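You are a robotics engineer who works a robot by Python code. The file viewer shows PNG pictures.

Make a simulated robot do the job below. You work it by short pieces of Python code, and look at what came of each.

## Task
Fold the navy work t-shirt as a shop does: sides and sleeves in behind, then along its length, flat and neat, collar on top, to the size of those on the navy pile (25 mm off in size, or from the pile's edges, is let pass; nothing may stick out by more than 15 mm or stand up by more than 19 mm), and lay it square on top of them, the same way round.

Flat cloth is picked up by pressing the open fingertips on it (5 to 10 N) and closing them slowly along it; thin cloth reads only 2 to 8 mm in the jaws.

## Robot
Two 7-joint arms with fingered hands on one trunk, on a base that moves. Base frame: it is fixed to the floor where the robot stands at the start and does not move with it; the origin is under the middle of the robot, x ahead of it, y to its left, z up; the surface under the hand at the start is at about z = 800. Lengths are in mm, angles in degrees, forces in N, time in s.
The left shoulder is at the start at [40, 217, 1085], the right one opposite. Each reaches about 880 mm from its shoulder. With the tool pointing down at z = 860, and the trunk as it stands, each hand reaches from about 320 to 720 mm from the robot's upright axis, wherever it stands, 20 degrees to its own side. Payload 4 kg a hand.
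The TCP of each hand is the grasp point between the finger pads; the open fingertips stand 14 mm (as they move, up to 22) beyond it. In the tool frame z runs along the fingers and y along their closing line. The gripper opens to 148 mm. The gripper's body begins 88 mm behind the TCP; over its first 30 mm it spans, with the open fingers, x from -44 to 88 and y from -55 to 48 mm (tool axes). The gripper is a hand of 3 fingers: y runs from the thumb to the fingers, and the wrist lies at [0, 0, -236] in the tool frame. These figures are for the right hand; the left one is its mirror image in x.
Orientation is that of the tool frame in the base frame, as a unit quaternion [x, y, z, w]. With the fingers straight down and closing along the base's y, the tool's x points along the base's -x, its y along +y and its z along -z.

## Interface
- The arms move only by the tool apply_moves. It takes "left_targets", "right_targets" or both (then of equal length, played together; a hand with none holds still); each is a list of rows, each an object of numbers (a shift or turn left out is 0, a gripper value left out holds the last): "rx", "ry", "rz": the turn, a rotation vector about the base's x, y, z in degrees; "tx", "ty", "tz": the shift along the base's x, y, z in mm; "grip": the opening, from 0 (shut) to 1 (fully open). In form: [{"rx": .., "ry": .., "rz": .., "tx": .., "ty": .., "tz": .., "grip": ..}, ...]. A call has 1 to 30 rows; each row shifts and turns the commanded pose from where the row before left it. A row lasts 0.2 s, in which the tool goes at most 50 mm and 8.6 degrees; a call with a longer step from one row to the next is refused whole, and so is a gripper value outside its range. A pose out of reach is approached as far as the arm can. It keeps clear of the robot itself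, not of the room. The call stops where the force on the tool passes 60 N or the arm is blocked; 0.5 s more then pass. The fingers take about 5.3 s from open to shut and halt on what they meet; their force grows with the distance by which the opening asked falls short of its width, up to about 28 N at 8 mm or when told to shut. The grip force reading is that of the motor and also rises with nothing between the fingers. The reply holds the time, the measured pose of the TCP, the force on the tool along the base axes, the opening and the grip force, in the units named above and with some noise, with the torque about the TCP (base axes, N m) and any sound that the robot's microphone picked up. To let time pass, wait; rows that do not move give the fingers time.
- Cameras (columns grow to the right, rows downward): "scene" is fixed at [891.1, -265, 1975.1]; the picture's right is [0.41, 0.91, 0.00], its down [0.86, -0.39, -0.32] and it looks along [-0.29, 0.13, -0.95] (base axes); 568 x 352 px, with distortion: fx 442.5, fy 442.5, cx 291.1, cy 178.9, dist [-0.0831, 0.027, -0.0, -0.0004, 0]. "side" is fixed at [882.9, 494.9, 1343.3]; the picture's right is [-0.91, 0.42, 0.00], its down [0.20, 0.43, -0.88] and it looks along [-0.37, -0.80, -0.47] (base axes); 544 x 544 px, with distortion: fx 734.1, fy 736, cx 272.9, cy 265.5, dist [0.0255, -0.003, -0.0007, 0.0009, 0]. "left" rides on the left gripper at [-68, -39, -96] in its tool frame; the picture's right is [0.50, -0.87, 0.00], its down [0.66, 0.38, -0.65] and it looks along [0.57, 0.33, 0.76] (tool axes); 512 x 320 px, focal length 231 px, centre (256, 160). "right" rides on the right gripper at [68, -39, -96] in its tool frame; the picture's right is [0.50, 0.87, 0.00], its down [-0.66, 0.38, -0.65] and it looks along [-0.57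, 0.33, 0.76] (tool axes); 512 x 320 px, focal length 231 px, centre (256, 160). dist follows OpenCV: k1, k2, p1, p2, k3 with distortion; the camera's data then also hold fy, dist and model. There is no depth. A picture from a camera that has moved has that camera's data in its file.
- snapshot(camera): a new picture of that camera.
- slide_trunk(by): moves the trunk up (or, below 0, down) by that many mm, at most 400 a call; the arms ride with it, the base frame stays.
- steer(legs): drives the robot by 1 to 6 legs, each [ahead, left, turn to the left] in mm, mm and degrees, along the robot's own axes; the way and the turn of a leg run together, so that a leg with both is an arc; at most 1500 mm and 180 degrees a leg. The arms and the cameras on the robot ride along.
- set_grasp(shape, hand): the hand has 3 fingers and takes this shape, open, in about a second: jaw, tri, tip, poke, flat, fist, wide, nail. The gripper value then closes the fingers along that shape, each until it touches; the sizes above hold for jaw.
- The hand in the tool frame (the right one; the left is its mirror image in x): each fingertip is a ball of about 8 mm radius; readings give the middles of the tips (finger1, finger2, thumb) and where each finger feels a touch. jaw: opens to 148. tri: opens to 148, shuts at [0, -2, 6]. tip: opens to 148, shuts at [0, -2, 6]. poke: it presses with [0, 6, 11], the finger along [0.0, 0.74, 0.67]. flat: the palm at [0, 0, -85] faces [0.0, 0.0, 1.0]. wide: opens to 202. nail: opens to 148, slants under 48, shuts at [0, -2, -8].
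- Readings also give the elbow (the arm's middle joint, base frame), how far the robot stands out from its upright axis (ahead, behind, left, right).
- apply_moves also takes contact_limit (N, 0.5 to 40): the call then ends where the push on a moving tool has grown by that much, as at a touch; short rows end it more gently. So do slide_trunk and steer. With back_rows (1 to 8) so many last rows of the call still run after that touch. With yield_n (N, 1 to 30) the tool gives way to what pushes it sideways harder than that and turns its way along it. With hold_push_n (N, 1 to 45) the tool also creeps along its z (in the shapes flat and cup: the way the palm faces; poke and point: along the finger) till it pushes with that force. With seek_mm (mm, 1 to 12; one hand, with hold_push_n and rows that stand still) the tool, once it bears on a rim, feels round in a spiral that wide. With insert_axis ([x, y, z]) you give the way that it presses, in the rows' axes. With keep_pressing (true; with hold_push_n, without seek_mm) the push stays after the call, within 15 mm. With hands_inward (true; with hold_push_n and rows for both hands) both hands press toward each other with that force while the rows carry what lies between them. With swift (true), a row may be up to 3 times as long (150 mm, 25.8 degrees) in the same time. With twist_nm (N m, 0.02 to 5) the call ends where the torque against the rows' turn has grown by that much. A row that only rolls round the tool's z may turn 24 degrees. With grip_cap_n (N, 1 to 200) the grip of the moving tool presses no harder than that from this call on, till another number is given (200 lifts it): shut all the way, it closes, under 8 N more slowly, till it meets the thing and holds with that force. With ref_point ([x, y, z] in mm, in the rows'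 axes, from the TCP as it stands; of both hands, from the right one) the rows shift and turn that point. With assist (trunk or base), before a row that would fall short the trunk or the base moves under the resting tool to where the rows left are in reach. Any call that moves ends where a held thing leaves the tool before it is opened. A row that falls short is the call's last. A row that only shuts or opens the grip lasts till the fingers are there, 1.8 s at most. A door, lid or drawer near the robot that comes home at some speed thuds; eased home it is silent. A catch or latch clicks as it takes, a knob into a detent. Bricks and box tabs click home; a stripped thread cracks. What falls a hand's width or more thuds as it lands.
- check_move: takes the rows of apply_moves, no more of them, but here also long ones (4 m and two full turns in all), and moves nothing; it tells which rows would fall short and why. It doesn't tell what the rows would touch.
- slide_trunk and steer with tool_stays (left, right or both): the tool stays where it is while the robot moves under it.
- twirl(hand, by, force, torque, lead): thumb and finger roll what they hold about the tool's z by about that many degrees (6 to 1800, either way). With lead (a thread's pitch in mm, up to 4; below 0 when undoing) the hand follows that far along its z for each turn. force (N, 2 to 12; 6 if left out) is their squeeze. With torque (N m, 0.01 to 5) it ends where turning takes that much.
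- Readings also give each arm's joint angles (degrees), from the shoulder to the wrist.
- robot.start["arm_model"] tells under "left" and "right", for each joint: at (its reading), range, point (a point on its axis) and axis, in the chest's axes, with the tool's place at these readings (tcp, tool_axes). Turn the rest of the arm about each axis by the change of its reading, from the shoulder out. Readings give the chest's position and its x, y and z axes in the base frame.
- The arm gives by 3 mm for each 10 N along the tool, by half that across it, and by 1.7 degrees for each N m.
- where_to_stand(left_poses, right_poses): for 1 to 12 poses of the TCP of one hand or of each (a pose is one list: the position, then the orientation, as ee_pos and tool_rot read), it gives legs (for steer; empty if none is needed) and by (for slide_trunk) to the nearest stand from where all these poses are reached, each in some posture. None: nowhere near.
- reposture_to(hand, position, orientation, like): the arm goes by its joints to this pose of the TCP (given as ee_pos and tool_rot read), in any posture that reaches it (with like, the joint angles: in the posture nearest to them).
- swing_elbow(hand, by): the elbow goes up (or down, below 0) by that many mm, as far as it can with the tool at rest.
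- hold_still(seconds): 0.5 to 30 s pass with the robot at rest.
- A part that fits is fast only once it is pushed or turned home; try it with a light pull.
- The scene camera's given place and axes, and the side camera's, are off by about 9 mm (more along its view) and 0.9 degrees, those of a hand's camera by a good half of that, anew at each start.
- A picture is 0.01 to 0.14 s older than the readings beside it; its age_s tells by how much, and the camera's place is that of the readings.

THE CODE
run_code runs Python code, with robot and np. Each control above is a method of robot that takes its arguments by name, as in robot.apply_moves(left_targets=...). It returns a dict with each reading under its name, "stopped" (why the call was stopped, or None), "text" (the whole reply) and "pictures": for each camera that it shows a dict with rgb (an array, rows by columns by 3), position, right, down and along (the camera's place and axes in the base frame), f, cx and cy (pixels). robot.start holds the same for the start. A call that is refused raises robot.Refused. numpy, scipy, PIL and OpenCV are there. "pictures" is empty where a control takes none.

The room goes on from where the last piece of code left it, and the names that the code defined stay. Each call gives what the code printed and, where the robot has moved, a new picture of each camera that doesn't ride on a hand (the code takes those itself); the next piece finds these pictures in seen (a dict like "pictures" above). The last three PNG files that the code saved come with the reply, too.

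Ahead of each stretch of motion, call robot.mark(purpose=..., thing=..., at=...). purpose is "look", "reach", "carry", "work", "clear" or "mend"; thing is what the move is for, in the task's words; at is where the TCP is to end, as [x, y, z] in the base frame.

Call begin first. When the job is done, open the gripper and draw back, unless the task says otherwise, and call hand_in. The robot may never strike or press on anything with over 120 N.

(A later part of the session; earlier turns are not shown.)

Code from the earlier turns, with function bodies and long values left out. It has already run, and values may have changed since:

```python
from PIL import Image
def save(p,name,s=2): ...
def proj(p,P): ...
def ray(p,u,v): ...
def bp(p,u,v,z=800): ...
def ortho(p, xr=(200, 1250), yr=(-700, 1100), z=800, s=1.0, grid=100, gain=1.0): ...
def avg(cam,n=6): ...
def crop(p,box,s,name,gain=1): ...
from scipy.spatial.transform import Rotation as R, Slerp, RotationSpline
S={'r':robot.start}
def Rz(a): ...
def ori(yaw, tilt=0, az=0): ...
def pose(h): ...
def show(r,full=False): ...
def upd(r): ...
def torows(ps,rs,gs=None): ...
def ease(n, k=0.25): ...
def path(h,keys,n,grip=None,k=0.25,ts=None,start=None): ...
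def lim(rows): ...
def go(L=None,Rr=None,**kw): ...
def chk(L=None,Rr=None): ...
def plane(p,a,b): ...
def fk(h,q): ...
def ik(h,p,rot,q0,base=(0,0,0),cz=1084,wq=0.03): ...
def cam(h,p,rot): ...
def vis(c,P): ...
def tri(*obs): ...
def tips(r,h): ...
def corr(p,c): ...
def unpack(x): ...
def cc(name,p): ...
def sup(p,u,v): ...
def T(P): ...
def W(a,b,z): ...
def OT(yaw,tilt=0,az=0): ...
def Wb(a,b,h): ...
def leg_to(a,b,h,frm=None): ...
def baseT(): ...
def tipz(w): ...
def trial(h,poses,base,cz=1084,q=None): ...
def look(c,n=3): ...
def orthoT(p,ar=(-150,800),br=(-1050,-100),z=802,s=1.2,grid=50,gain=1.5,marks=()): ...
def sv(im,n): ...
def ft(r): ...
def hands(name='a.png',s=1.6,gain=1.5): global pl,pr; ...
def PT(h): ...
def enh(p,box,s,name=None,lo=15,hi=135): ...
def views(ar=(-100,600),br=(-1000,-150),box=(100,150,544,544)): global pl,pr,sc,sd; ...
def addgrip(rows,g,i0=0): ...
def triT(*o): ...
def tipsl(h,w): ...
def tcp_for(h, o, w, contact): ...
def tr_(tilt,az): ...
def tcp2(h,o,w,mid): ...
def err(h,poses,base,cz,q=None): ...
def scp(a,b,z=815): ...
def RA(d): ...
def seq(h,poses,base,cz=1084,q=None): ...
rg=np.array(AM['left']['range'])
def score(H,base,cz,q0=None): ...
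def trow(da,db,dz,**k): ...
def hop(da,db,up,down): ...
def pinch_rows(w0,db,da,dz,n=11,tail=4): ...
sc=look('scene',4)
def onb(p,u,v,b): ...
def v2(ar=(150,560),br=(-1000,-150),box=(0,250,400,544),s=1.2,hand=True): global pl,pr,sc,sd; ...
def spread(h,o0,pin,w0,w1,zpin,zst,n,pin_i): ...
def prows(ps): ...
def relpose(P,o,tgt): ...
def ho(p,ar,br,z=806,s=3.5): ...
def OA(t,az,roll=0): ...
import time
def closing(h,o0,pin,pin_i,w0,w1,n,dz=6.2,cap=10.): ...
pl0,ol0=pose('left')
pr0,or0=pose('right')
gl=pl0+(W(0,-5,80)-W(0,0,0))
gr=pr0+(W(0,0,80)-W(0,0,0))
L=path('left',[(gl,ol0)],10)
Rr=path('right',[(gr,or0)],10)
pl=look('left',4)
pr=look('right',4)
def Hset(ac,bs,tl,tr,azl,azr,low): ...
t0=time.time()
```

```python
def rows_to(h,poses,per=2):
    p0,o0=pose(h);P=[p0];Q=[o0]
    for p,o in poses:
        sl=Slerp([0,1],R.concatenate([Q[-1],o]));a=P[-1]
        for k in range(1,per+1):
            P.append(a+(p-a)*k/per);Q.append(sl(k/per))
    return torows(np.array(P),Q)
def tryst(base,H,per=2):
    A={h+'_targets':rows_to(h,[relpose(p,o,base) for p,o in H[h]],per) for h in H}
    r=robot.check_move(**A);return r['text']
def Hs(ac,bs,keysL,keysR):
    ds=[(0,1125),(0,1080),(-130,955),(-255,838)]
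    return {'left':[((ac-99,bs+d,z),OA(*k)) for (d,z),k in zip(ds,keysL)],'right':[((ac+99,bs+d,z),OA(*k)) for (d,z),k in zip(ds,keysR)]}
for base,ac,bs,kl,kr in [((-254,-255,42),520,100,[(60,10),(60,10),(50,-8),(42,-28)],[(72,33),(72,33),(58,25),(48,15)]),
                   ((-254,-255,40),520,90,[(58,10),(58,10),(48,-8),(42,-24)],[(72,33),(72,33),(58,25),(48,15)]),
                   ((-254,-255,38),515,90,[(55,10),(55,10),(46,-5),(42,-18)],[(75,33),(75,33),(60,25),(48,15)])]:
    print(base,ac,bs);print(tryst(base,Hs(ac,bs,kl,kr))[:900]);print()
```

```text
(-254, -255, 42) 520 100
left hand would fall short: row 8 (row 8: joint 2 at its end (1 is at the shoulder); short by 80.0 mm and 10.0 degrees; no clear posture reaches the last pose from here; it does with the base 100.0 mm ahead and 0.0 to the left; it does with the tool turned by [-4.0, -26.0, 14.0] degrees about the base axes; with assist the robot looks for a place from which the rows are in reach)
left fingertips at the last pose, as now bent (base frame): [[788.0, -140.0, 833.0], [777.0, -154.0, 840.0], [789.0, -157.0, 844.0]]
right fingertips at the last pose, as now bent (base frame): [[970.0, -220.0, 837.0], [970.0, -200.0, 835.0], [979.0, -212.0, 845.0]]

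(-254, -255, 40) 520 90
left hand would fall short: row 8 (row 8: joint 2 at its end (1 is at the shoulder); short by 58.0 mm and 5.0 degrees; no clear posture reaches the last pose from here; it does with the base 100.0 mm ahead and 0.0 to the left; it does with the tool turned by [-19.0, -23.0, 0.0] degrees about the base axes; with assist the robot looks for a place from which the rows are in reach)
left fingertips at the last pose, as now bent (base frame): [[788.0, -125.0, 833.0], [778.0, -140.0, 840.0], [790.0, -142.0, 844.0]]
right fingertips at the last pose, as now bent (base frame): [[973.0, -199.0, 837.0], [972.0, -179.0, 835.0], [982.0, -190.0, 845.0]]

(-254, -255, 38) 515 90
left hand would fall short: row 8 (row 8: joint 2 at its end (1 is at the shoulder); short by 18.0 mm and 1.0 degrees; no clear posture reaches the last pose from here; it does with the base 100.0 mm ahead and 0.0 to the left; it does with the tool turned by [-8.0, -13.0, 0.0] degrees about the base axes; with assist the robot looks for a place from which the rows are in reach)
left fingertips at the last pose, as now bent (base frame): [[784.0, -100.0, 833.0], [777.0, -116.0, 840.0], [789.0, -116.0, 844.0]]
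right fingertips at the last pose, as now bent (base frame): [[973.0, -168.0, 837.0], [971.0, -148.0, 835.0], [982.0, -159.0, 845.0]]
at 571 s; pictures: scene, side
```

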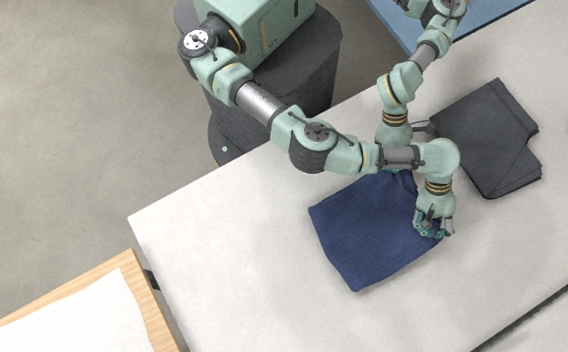

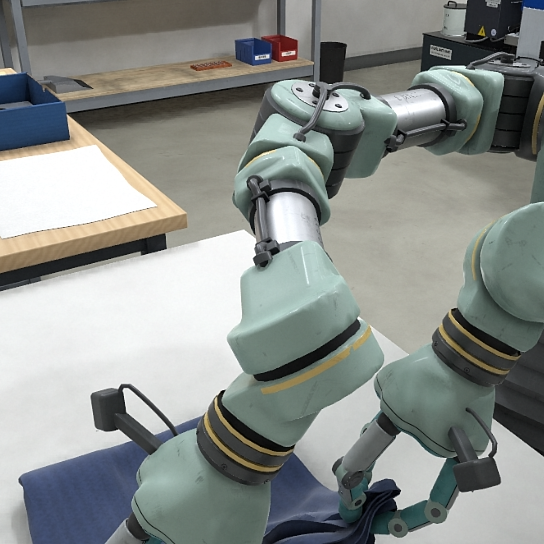

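```python
gL=W(275,-345,1135);gR=W(473,-347,1135)
L=path('left',[(W(266,-335,1000),OT(90,33,-6)),(gL,OT(90,42,0))],26)
Rr=path('right',[(W(464,-339,1000),OT(90,37,-4)),(gR,OT(95,47,5))],26)
print(lim(L),lim(Rr));c=robot.check_move(left_targets=L,right_targets=Rr);print(c['text'][:300])
if 'every row is in reach' in c['text']:
    robot.mark(purpose='carry',thing='navy work t-shirt',at=[float(x) for x in gL])
    r=go(L,Rr)
    v2(ar=(150,560),br=(-650,-100),s=1.6,box=None)
```

```text
(np.float64(11.8), np.float64(0.9)) (np.float64(11.8), np.float64(1.0))
every row is in reach
left fingertips at the last pose, as now bent (base frame): [[647.0, 95.0, 1129.0], [652.0, 78.0, 1137.0], [661.0, 86.0, 1141.0]]
right fingertips at the last pose, as now bent (base frame): [[850.0, 92.0, 1134.0], [845.0, 112.0, 1132.0], [857.0, 103.0, 1142.0]]
t 577.8 stopped None
  left [650.0, 84.5, 1135.2] zyx [ 95.8   0.3 -42. ] F [-1.3, 3.1, 3.9] w 19.1 gf 28.2 elb [361.0, 308.0, 1246.0]
  right [847.7, 100.9, 1135.2] zyx [ 1.003e+02  1.000e-01 -4.690e+01] F [-2.9, -3.3, 5.4] w 21.8 gf 27.9 elb [562.0, -183.0, 1248.0]
  base [108.8, -34.1, 23.9] chest [116.9, -34.2, 1083.0] out [750.0, 280.0, 280.0, 400.0]
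at 579 s; pictures: scene, side, a.png, c.png
```

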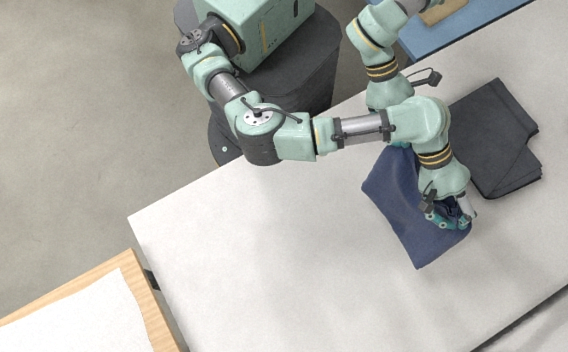

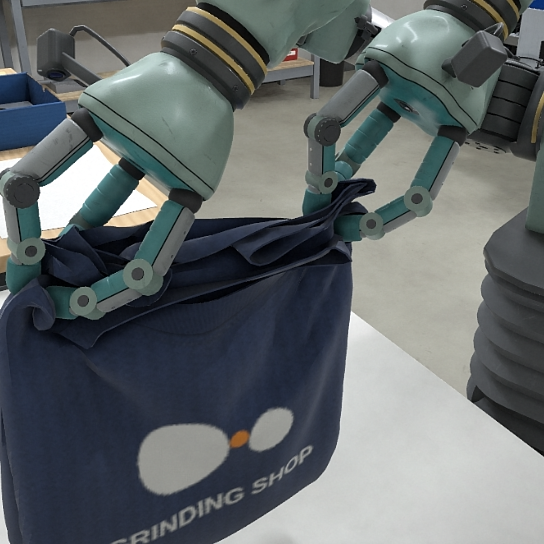

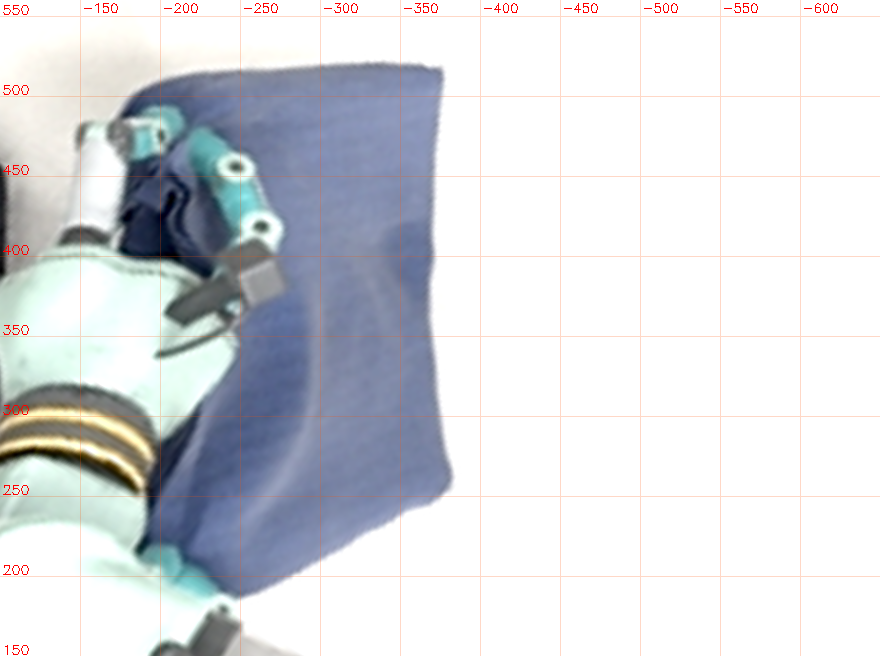

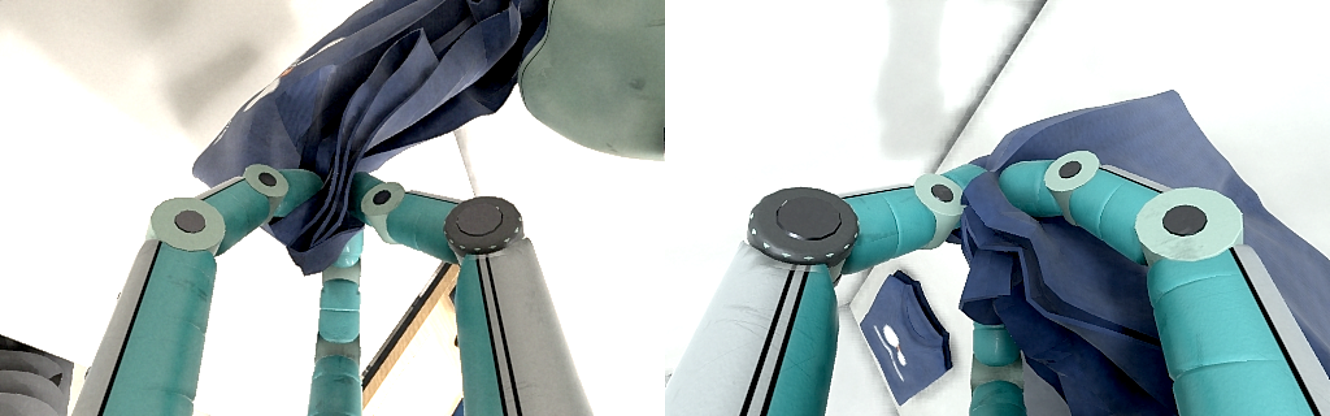

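```python
for uv in [(361,186),(417,268),(388,226)]:
    print(uv,[T(bp(sc,*uv,z)).round(0) for z in (840,860,880)])
def Hk(ac,bs,ds,keysL,keysR):
    return {'left':[((ac-99,bs+d,z),k) for (d,z),k in zip(ds,keysL)],'right':[((ac+99,bs+d,z),k) for (d,z),k in zip(ds,keysR)]}
ds=[(0,1125),(0,1080),(-70,1015),(-140,945)]
for base,ac,bs,kl,kr in [((-252,-255,46),520,100,[(60,8),(60,8),(55,0),(50,-12)],[(66,26),(66,26),(58,22),(52,18)]),
                   ((-252,-255,44),520,100,[(56,8),(56,8),(52,0),(47,-10)],[(68,28),(68,28),(60,24),(54,18)])]:
    print(base,ac,bs);print(tryst(base,Hk(ac,bs,ds,[OA(*k) for k in kl],[OA(*k) for k in kr]))[:500]);print()
ds=[(-140,945),(-200,885),(-262,828)]
for base in [(-256,-300,33),(-256,-330,30),(-256,-350,25)]:
    kl=[OA(47,-10),RA(8)*OA(42,0),RA(15)*OA(38,0)];kr=[OA(54,18),RA(10)*OA(48,8),RA(22)*OA(42,0)]
    print(base);print(tryst(base,Hk(520,100,ds,kl,kr))[:500]);print()
```

```text
(361, 186) [array([ 256., -388.,  840.]), array([ 260., -394.,  860.]), array([ 264., -400.,  880.])]
(417, 268) [array([ 513., -383.,  840.]), array([ 513., -389.,  860.]), array([ 512., -395.,  880.])]
(388, 226) [array([ 385., -387.,  840.]), array([ 386., -392.,  860.]), array([ 388., -398.,  880.])]
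(-252, -255, 46) 520 100
every row is in reach
left fingertips at the last pose, as now bent (base frame): [[819.0, -79.0, 939.0], [810.0, -94.0, 947.0], [822.0, -94.0, 952.0]]
right fingertips at the last pose, as now bent (base frame): [[996.0, -172.0, 944.0], [996.0, -152.0, 942.0], [1005.0, -163.0, 952.0]]

(-252, -255, 44) 520 100
every row is in reach
left fingertips at the last pose, as now bent (base frame): [[819.0, -54.0, 939.0], [812.0, -70.0, 947.0], [824.0, -69.0, 952.0]]
right fingertips at the last pose, as now bent (base frame): [[1001.0, -141.0, 944.0], [1000.0, -121.0, 942.0], [1009.0, -132.0, 953.0]]

(-256, -300, 33)
left hand would fall short: row 6 (row 6: joint 2 at its end (1 is at the shoulder); short by 15.0 mm and 1.0 degrees; no clear posture reaches the last pose from here; it does with the base 100.0 mm ahead and 0.0 to the left; it does with the tool turned by [-2.0, -14.0, -4.0] degrees about the base axes; with assist the robot looks for a place from which the rows are in reach)
left fingertips at the last pose, as now bent (base frame): [[799.0, 7.0, 826.0], [799.0, -12.0, 828.0], [810.0, -8.0,

(-256, -330, 30)
right hand would fall short: row 2, 3, 4 (row 2: the arm is stretched; short by 51.0 mm and 1.0 degrees; another posture of the arm reaches the last pose; with assist the robot looks for a place from which the rows are in reach)
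left fingertips at the last pose, as now bent (base frame): [[799.0, 73.0, 826.0], [800.0, 54.0, 828.0], [811.0, 58.0, 833.0]]
right fingertips at the last pose, as now bent (base frame): [[996.0, 32.0, 823.0], [997.0, 51.0, 830.0], [1006.0, 37.0, 833.0]]

(-256, -350, 25)
right hand would fall short: row 2, 3, 4, 5, 6 (row 2: the arm is stretched; short by 101.0 mm and 3.0 degrees; no clear posture reaches the last pose from here; it does with the base 100.0 mm ahead and 0.0 to the left; with assist the robot looks for a place from which the rows are in reach)
left fingertips at the last pose, as now bent (base frame): [[788.0, 153.0, 826.0], [790.0, 133.0, 828.0], [801.0, 139.0, 833.0]]
right fingertips at the last pose, as now bent (base frame): [[987.0, 129.0,
at 580 s; pictures: scene, side
```

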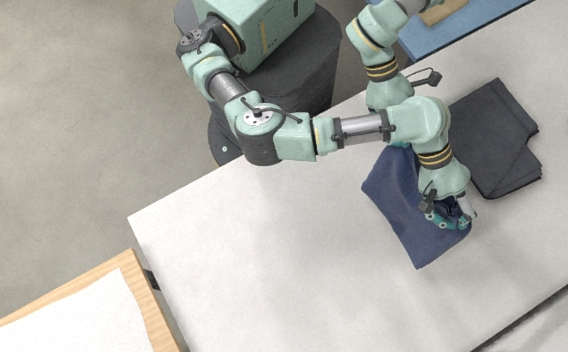

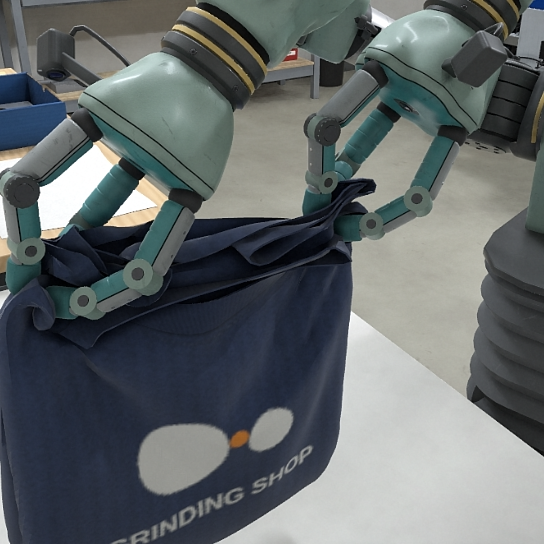

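```python
sc=look('scene',4);pr=look('right',3);pl=look('left',3);sd=look('side',3)
print(triT((sc,417,268),(pr,390,70)))
enh(sc,(340,130,500,290),5,'a.png',hi=200)
enh(pr,(0,0,512,320),2,'b.png',lo=20,hi=230)
enh(pl,(0,0,512,320),2,'c.png',lo=10,hi=220)
```

```text
(array([ 512.6, -402.4,  908.4]), [1.4, 1.4])
at 580 s; pictures: a.png, b.png, c.png
```

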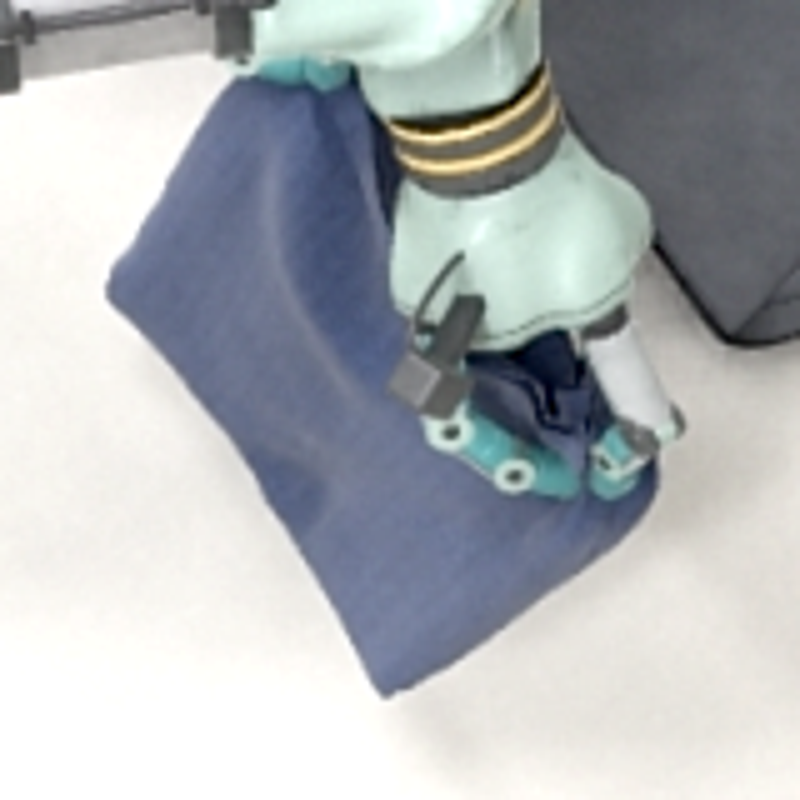

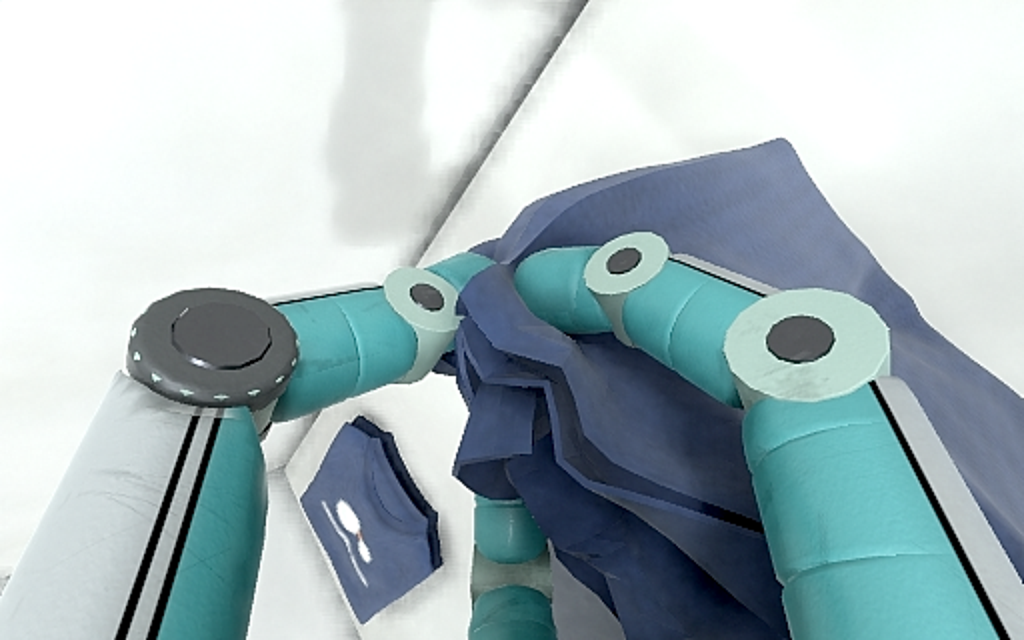

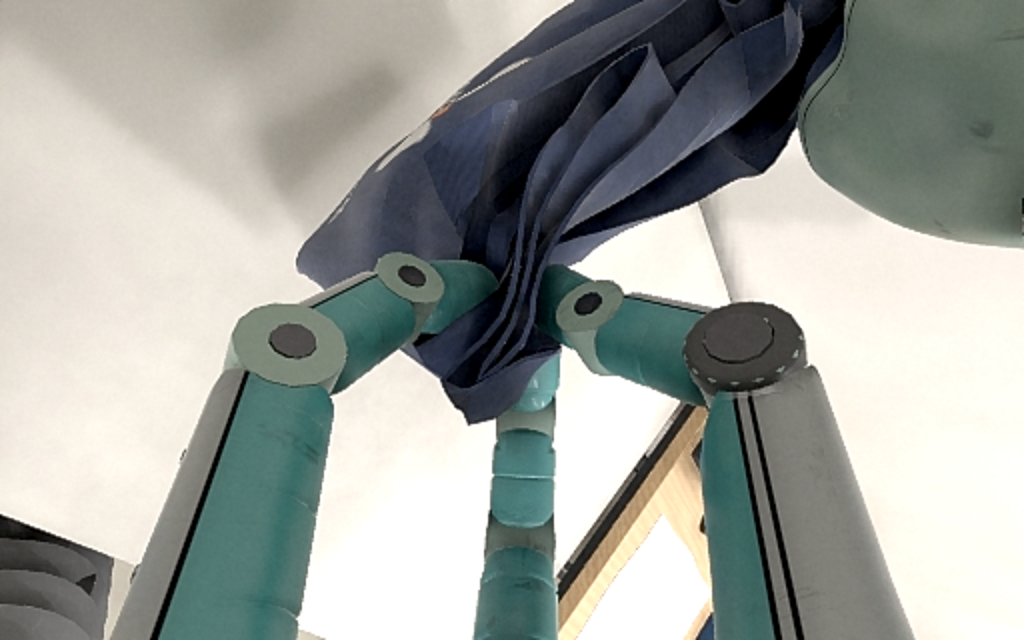

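```python
def OR(roll,t,az=0): return RA(roll)*OA(t,az)
ds=[(0,1125),(0,1075),(-70,1015),(-140,945)]
for base,ac,bs,kl,kr in [((-252,-255,45),520,110,[(40,56,0),(40,56,0),(30,54,-4),(20,50,-12)],[(45,58,2),(45,58,2),(40,52,0),(35,47,0)]),
                   ((-252,-255,43),520,110,[(40,52,0),(40,52,0),(30,50,-4),(20,47,-10)],[(48,60,3),(48,60,3),(42,54,0),(36,50,0)]),
                   ((-252,-255,45),520,130,[(40,58,0),(40,58,0),(30,55,-4),(20,50,-10)],[(50,60,5),(50,60,5),(44,54,2),(38,50,0)])]:
    print(base,ac,bs);print(tryst(base,Hk(ac,bs,ds,[OR(*k) for k in kl],[OR(*k) for k in kr]))[:420]);print()
ds=[(-140,945),(-200,885),(-255,830)]
for base in [(-256,-270,33),(-256,-280,31),(-256,-260,30)]:
    kl=[OR(20,50,-12),OR(20,44,-6),OR(20,40,-4)];kr=[OR(40,52,0),OR(35,47,0),OR(28,42,0)]
    print(base);print(tryst(base,Hk(520,110,ds,kl,kr))[:420]);print()
```

```text
(-252, -255, 45) 520 110
every row is in reach
left fingertips at the last pose, as now bent (base frame): [[824.0, -56.0, 943.0], [815.0, -73.0, 945.0], [826.0, -74.0, 951.0]]
right fingertips at the last pose, as now bent (base frame): [[1000.0, -144.0, 939.0], [1005.0, -127.0, 949.0], [1010.0, -144.0, 951.0]]

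(-252, -255, 43) 520 110
left hand would fall short: row 2 (row 2: the arm would meet the other arm; short by 91.0 mm and 21.0 degrees; another posture of the arm reaches the last pose; with assist the robot looks for a place from which the rows are in reach)
right hand would fall short: row 2 (row 2: the arm would meet the other arm; short by 60.0 mm and 17.0 degrees; another posture of the arm reaches the last pose; with assist the robot l

(-252, -255, 45) 520 130
left hand would fall short: row 3 (row 3: the arm would meet the other arm; short by 14.0 mm and 0.0 degrees; another posture of the arm reaches the last pose; with assist the robot looks for a place from which the rows are in reach)
right hand would fall short: row 2, 4 (row 2: the arm would meet the other arm; short by 8.0 mm and 2.0 degrees; another posture of the arm reaches the last pose; with assist the robot l

(-256, -270, 33)
left hand would fall short: row 6 (row 6: joint 2 at its end (1 is at the shoulder); short by 22.0 mm and 1.0 degrees; no clear posture reaches the last pose from here; it does with the base 100.0 mm ahead and 0.0 to the left; it does with the tool turned by [-3.0, -14.0, -5.0] degrees about the base axes; with assist the robot looks for a place from which the rows are in reach)
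left fingertips at the last pose, as n

(-256, -280, 31)
every row is in reach
left fingertips at the last pose, as now bent (base frame): [[798.0, 28.0, 829.0], [797.0, 9.0, 829.0], [808.0, 12.0, 835.0]]
right fingertips at the last pose, as now bent (base frame): [[993.0, -16.0, 825.0], [994.0, 2.0, 833.0], [1003.0, -13.0, 835.0]]

(-256, -260, 30)
every row is in reach
left fingertips at the last pose, as now bent (base frame): [[795.0, 21.0, 829.0], [794.0, 1.0, 829.0], [805.0, 5.0, 835.0]]
right fingertips at the last pose, as now bent (base frame): [[991.0, -20.0, 825.0], [991.0, -2.0, 833.0], [1001.0, -17.0, 835.0]]
at 580 s; pictures: scene, side
```

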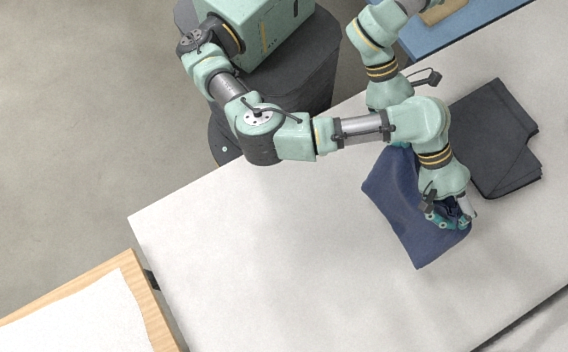

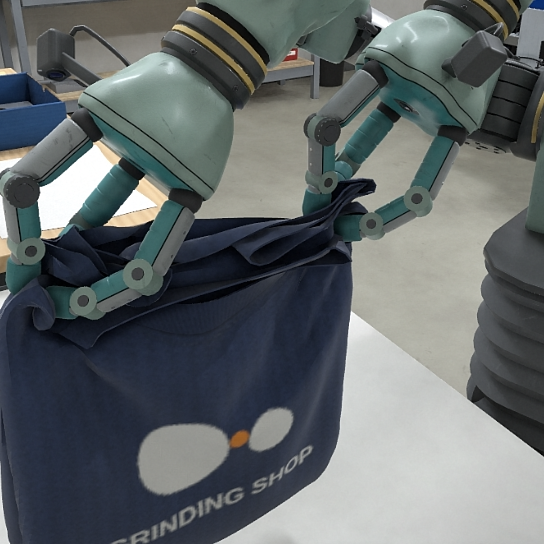

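```python
lg=leg_to(-255,-255,45.5);print(lg)
robot.mark(purpose='carry',thing='navy work t-shirt',at=[float(x) for x in W(205,60,1135)])
r=upd(robot.steer(legs=[lg]));show(r);print(baseT(),PT('left'),PT('right'))
v2(ar=(50,650),br=(-400,250),s=1.2,box=None)
```

```text
[100.37467361391934, 122.16066530346369, 27.172610944291513]
t 582.6 stopped None
  left [539.3, 473.2, 1135.4] zyx [123.1   0.3 -42. ] F [-2.9, 1.8, 4.2] w 18.8 gf 28.3 elb [179.0, 539.0, 1246.0]
  right [707.4, 578.1, 1135.6] zyx [ 1.275e+02  1.000e-01 -4.700e+01] F [-1.5, -4.2, 5.3] w 20.8 gf 27.7 elb [584.0, 195.0, 1249.0]
  base [117.6, 120.1, 51.5] chest [120.0, 122.8, 1083.0] out [750.0, 280.0, 280.0, 400.0]
[-251.7 -257.7   45.9] [ 202.29719869   52.80505763 1135.4       ] [ 379.78928603  140.8855829  1135.6       ]
at 584 s; pictures: scene, side, a.png, c.png
```

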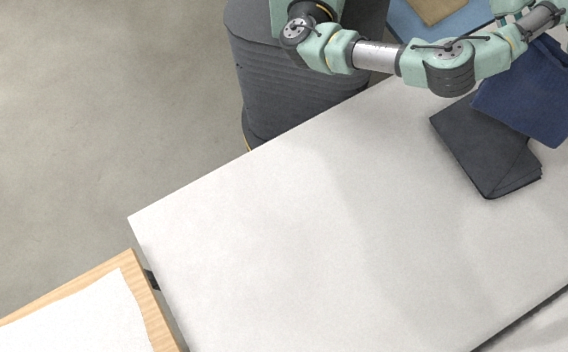

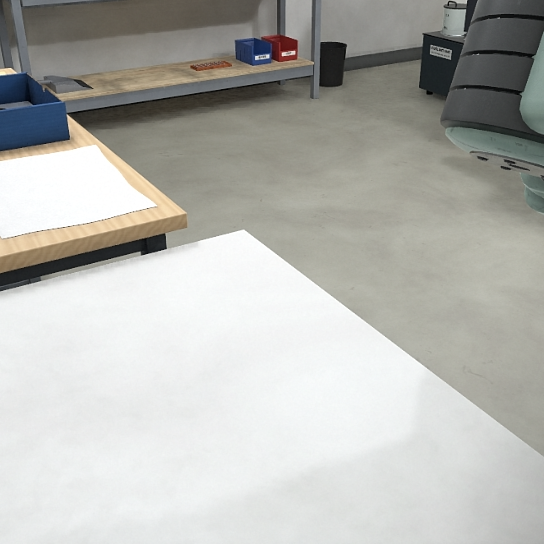

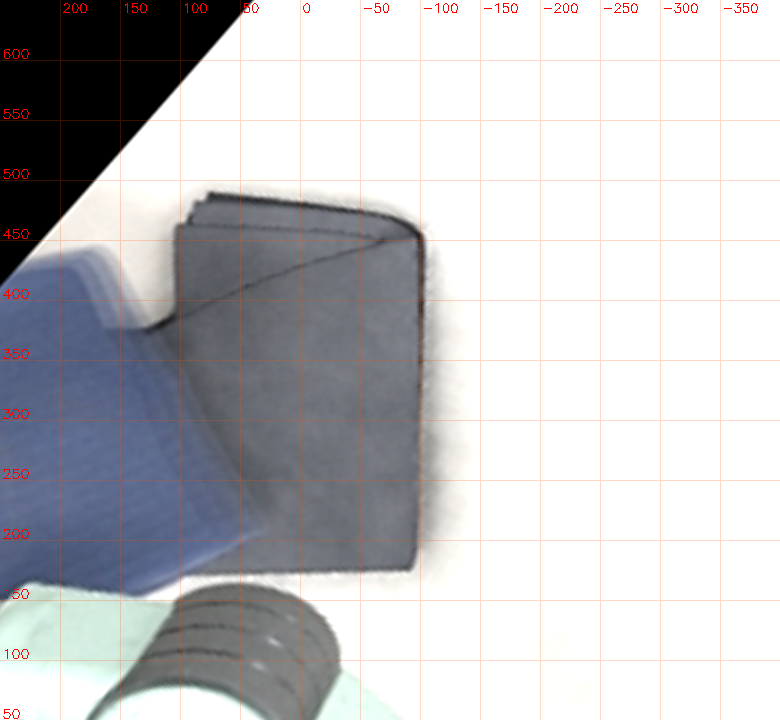

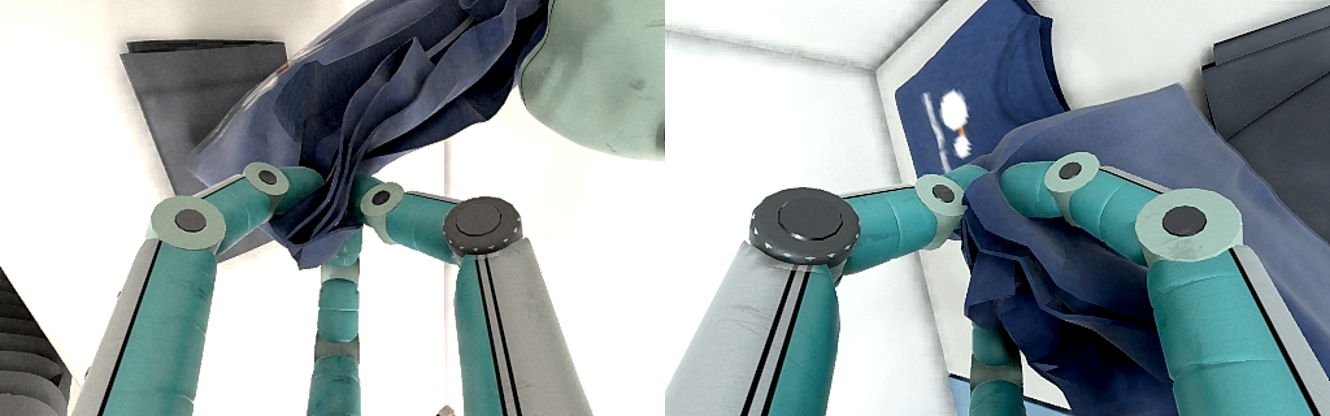

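```python
def both(keysL,keysR,n,k=0.25,ts=None):
    return path('left',keysL,n,k=k,ts=ts),path('right',keysR,n,k=k,ts=ts)
def arc_keys(c0,az0,c1,az1,z0,z1,oL,oR,half=99,m=4):
    _,l0=pose('left');_,r0=pose('right');KL=[];KR=[]
    for i in range(1,m+1):
        s=i/m;c=np.array(c0)*(1-s)+np.array(c1)*s;az=np.radians(az0*(1-s)+az1*s);z=z0*(1-s)+z1*s;d=half*np.array([np.cos(az),np.sin(az)])
        KL.append((W(*(c-d),z),Slerp([0,1],R.concatenate([l0,oL]))(s)));KR.append((W(*(c+d),z),Slerp([0,1],R.concatenate([r0,oR]))(s)))
    return KL,KR
a,b=PT('left'),PT('right');c0=(a+b)[:2]/2;az0=np.degrees(np.arctan2(*(b-a)[1::-1]));print(c0,az0)
for bs,kl,kr in [(115,(40,57,0),(45,58,2)),(125,(40,58,0),(45,60,5)),(135,(35,60,3),(45,60,8)),(135,(30,60,3),(38,62,10)),(150,(35,64,3),(45,64,10))]:
    KL,KR=arc_keys(c0,az0,(520,bs),0,1135,1105,OR(*kl),OR(*kr))
    L,Rr=both(KL,KR,20,ts=np.linspace(0,1,5))
    ex=[trow(0,0,-30),trow(0,-30,-20),trow(0,-30,-25)]
    c=robot.check_move(left_targets=L+ex,right_targets=Rr+ex);print(bs,kl,kr,lim(L),c['text'][:330]);print()
```

```text
[291.04324236  96.84532027] 26.39292606395305
115 (40, 57, 0) (45, 58, 2) (np.float64(14.4), np.float64(3.3)) every row is in reach
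left fingertips at the last pose, as now bent (base frame): [[756.0, 510.0, 1033.0], [758.0, 490.0, 1027.0], [767.0, 493.0, 1036.0]]
right fingertips at the last pose, as now bent (base frame): [[954.0, 511.0, 1022.0], [953.0, 526.0, 1035.0], [962.0, 511.0, 1036.0]]

125 (40, 58, 0) (45, 60, 5) (np.float64(14.6), np.float64(3.3)) right hand would fall short: row 21 (row 21: the arm would meet the other arm; short by 21.0 mm and 0.0 degrees; another posture of the arm reaches the last pose; with assist the robot looks for a place from which the rows are in reach)
left fingertips at the last pose, as now bent (base frame): [[755.0, 520.0, 1033.0], [757.0, 

135 (35, 60, 3) (45, 60, 8) (np.float64(14.8), np.float64(3.0)) every row is in reach
left fingertips at the last pose, as now bent (base frame): [[754.0, 530.0, 1032.0], [756.0, 510.0, 1028.0], [764.0, 513.0, 1037.0]]
right fingertips at the last pose, as now bent (base frame): [[954.0, 531.0, 1022.0], [950.0, 546.0, 1035.0], [960.0, 531.0, 1037.0]]

135 (30, 60, 3) (38, 62, 10) (np.float64(14.8), np.float64(2.8)) every row is in reach
left fingertips at the last pose, as now bent (base frame): [[754.0, 531.0, 1030.0], [756.0, 510.0, 1028.0], [764.0, 514.0, 1038.0]]
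right fingertips at the last pose, as now bent (base frame): [[954.0, 530.0, 1023.0], [949.0, 546.0, 1034.0], [959.0, 532.0, 1037.0]]

150 (35, 64, 3) (45, 64, 10) (np.float64(15.1), np.float64(3.2)) right hand would fall short: row 15, 17, 21 (row 15: the arm would meet the other arm; short by 7.0 mm and 2.0 degrees; another posture of the arm reaches the last pose; with assist the robot looks for a place from which the rows are in reach)
left fingertips at the last pose, as now bent (base frame): [[753.0, 545.0, 1032.0], [
at 585 s; pictures: scene, side
```

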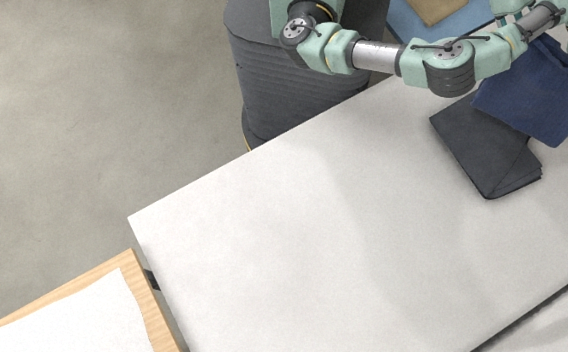

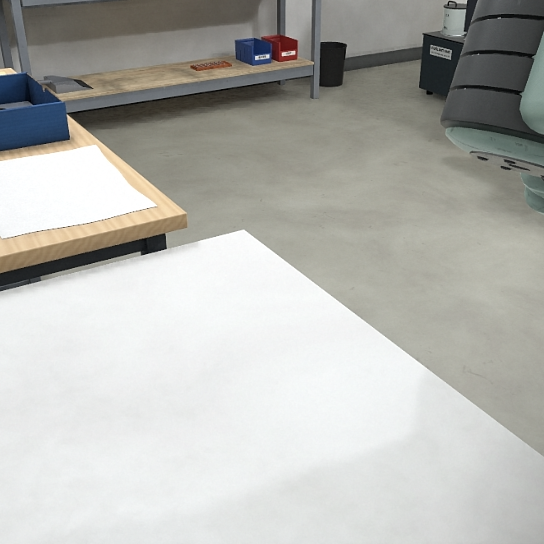

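```python
KL,KR=arc_keys(c0,az0,(520,135),0,1135,1110,OR(35,60,3),OR(45,60,8))
L,Rr=both(KL,KR,24,ts=np.linspace(0,1,5),k=0.35)
c=robot.check_move(left_targets=L,right_targets=Rr);print(c['text'][:200])
if 'every row is in reach' in c['text']:
    robot.mark(purpose='carry',thing='navy work t-shirt',at=[float(x) for x in KL[-1][0]])
    r=go(L,Rr);print(PT('left'),PT('right'))
    v2(ar=(250,750),br=(-300,300),s=1.4,box=None)
```

```text
every row is in reach
left fingertips at the last pose, as now bent (base frame): [[748.0, 590.0, 1111.0], [750.0, 570.0, 1107.0], [758.0, 573.0, 1117.0]]
right fingertips at the last pose, as now ben
t 590.8 stopped None
  left [749.4, 576.2, 1109.6] zyx [ 99.4 -34.6 -62. ] F [-4.7, -1.4, 3.0] w 18.2 gf 28.5 elb [274.0, 480.0, 1155.0]
  right [948.3, 598.2, 1109.0] zyx [106.6 -44.2 -67.7] F [-1.3, -2.9, 2.8] w 20.5 gf 27.7 elb [588.0, 248.0, 1139.0]
  base [117.6, 120.0, 51.5] chest [121.2, 123.5, 1083.0] out [910.0, 280.0, 280.0, 420.0]
[ 421.40628768  134.91606251 1109.6       ] [ 621.5026302   137.49747873 1109.        ]
at 592 s; pictures: scene, side, a.png, c.png
```

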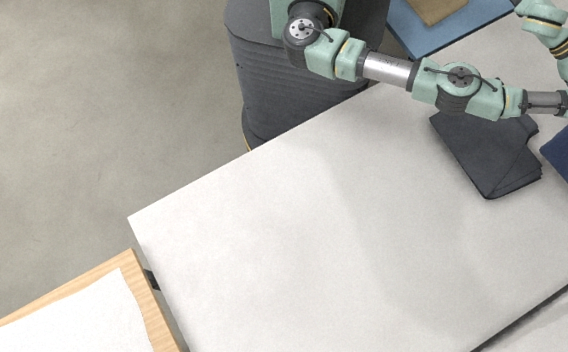

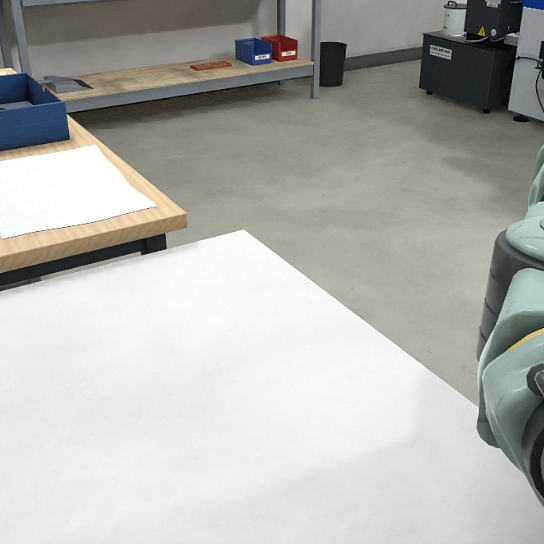

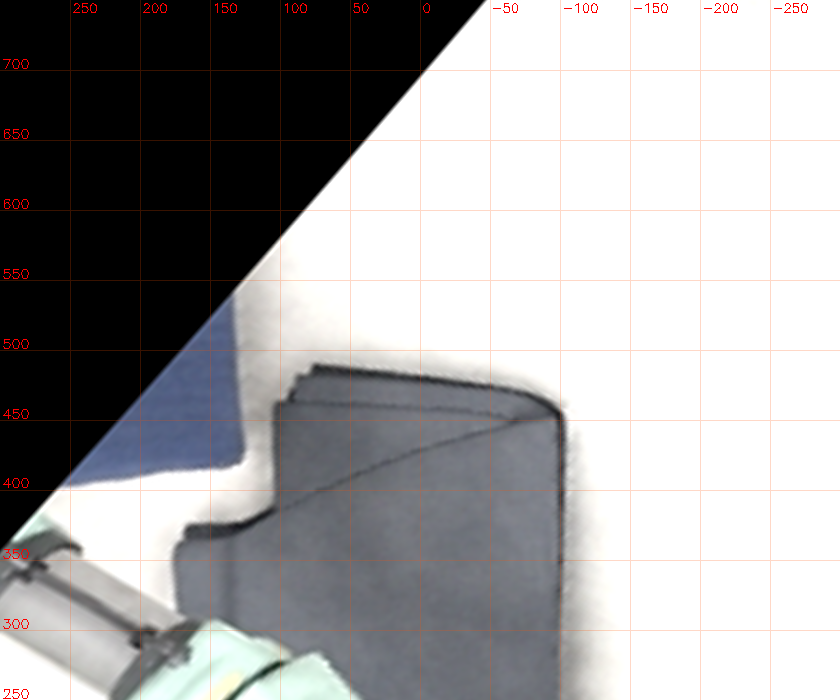

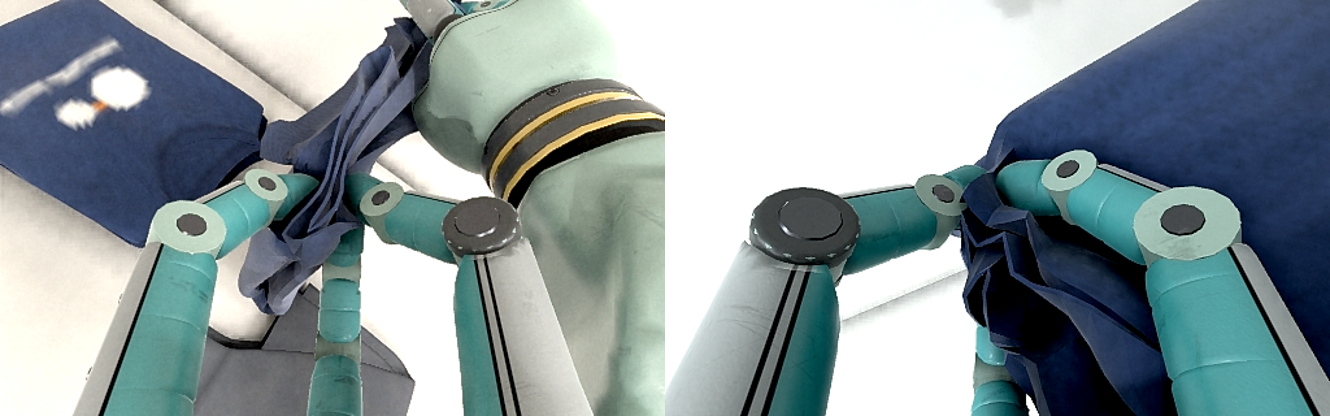

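```python
sc=look('scene',4);pl=look('left',4);pr=look('right',2)
pile_pic1=pl
print(triT((sc,540,150),(pl,209,241)))
print([T(bp(sc,540,150,z)).round(0) for z in (830,850,870,890)])
enh(pl,(130,60,350,300),4,'a.png',hi=200)
enh(sc,(468,90,568,220),6,'b.png',hi=220)
sv(Image.fromarray(ho(pl,(340,740),(180,660),z=831,s=2.0)),'c.png')
```

```text
(array([422.9, 109.7, 836.7]), [0.1, 0.1])
[array([422., 114., 830.]), array([424., 100., 850.]), array([425.,  85., 870.]), array([426.,  71., 890.])]
Traceback (most recent call last):
  File "code184", line 7, in <module>
    sv(Image.fromarray(ho(pl,(340,740),(180,660),z=831,s=2.0)),'c.png')
    ~~^^^^^^^^^^^^^^^^^^^^^^^^^^^^^^^^^^^^^^^^^^^^^^^^^^^^^^^^^^^^^^^^^
  File "code14", line 22, in sv
    def sv(im,n): Image.fromarray(im).save(n)
                  ~~~~~~~~~~~~~~~^^^^
TypeError: a bytes-like object is required, not 'Image'
at 592 s; pictures: a.png, b.png
```

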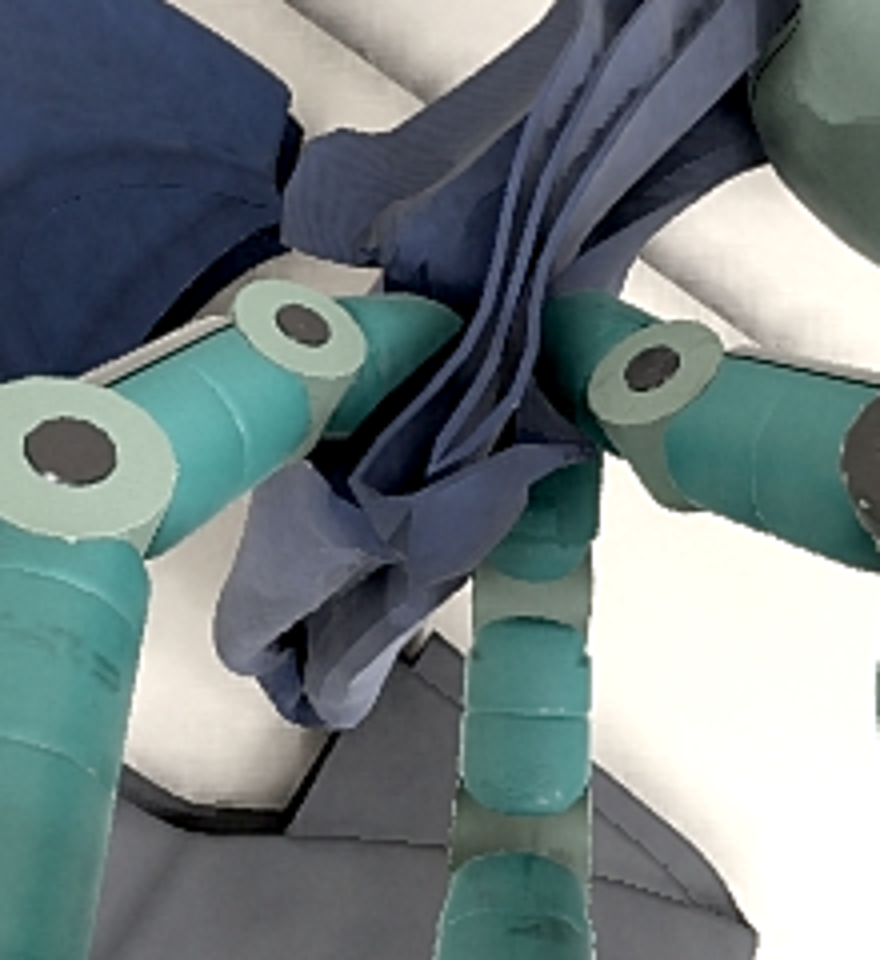

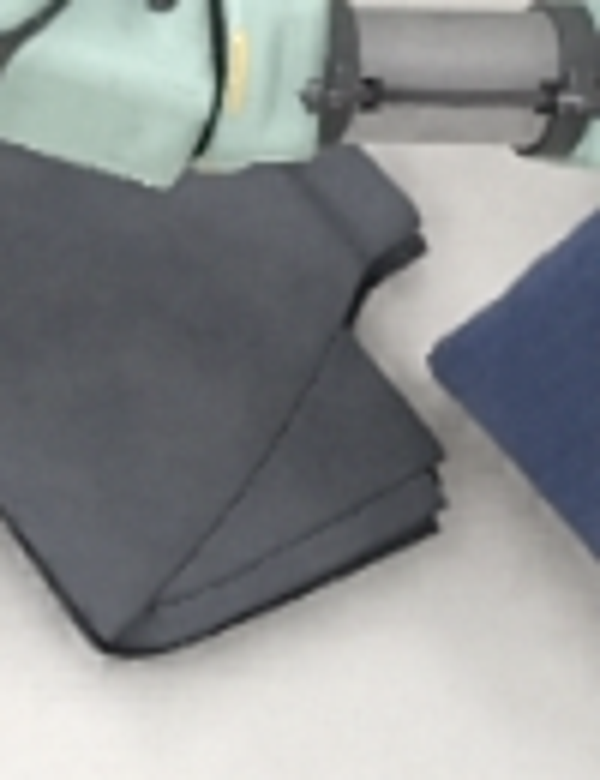

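```python
def KK(seqs,ac=521,half=100):
    KL=[(W(ac-half+da,b,z),OR(*l)) for (da,b,z,l,r_) in seqs];KR=[(W(ac+half+da,b+1,z),OR(*r_)) for (da,b,z,l,r_) in seqs];return KL,KR
KL,KR=KK([(0,118,1082,(35,59,2),(45,59,7)),(3,70,1066,(33,57,0),(43,56,4)),(6,35,1042,(31,55,-2),(41,54,2))])
L,Rr=both(KL,KR,10,k=0.2)
c=robot.check_move(left_targets=L,right_targets=Rr);print(lim(L),c['text'][:300])
if 'every row is in reach' in c['text']:
    robot.mark(purpose='carry',thing='navy work t-shirt',at=[float(x) for x in KL[-1][0]])
    r=go(L,Rr);print(PT('left'),PT('right'))
    v2(ar=(250,750),br=(-300,300),s=1.4,box=None)
    enh(sc,(448,90,568,260),5,'b.png',hi=220)
```

```text
(np.float64(15.5), np.float64(1.2)) every row is in reach
left fingertips at the last pose, as now bent (base frame): [[763.0, 489.0, 1040.0], [766.0, 470.0, 1041.0], [774.0, 474.0, 1049.0]]
right fingertips at the last pose, as now bent (base frame): [[962.0, 489.0, 1037.0], [959.0, 506.0, 1045.0], [970.0, 491.0, 1049.0]]
t 594.1 stopped None
  left [764.6, 477.3, 1041.9] zyx [ 93.  -31.5 -53.9] F [-5.1, -1.1, 3.0] w 18.2 gf 27.7 elb [298.0, 441.0, 1142.0]
  right [961.5, 496.2, 1042.0] zyx [ 98.8 -41.4 -56.2] F [-0.3, -2.7, 2.0] w 20.5 gf 27.8 elb [656.0, 125.0, 1134.0]
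  base [117.6, 120.0, 51.5] chest [121.6, 122.4, 1082.0] out [840.0, 280.0, 280.0, 490.0]
[ 426.93055524   35.00744192 1041.9       ] [ 624.73531776   34.69772323 1042.        ]
at 594 s; pictures: scene, side, a.png, c.png, b.png
```

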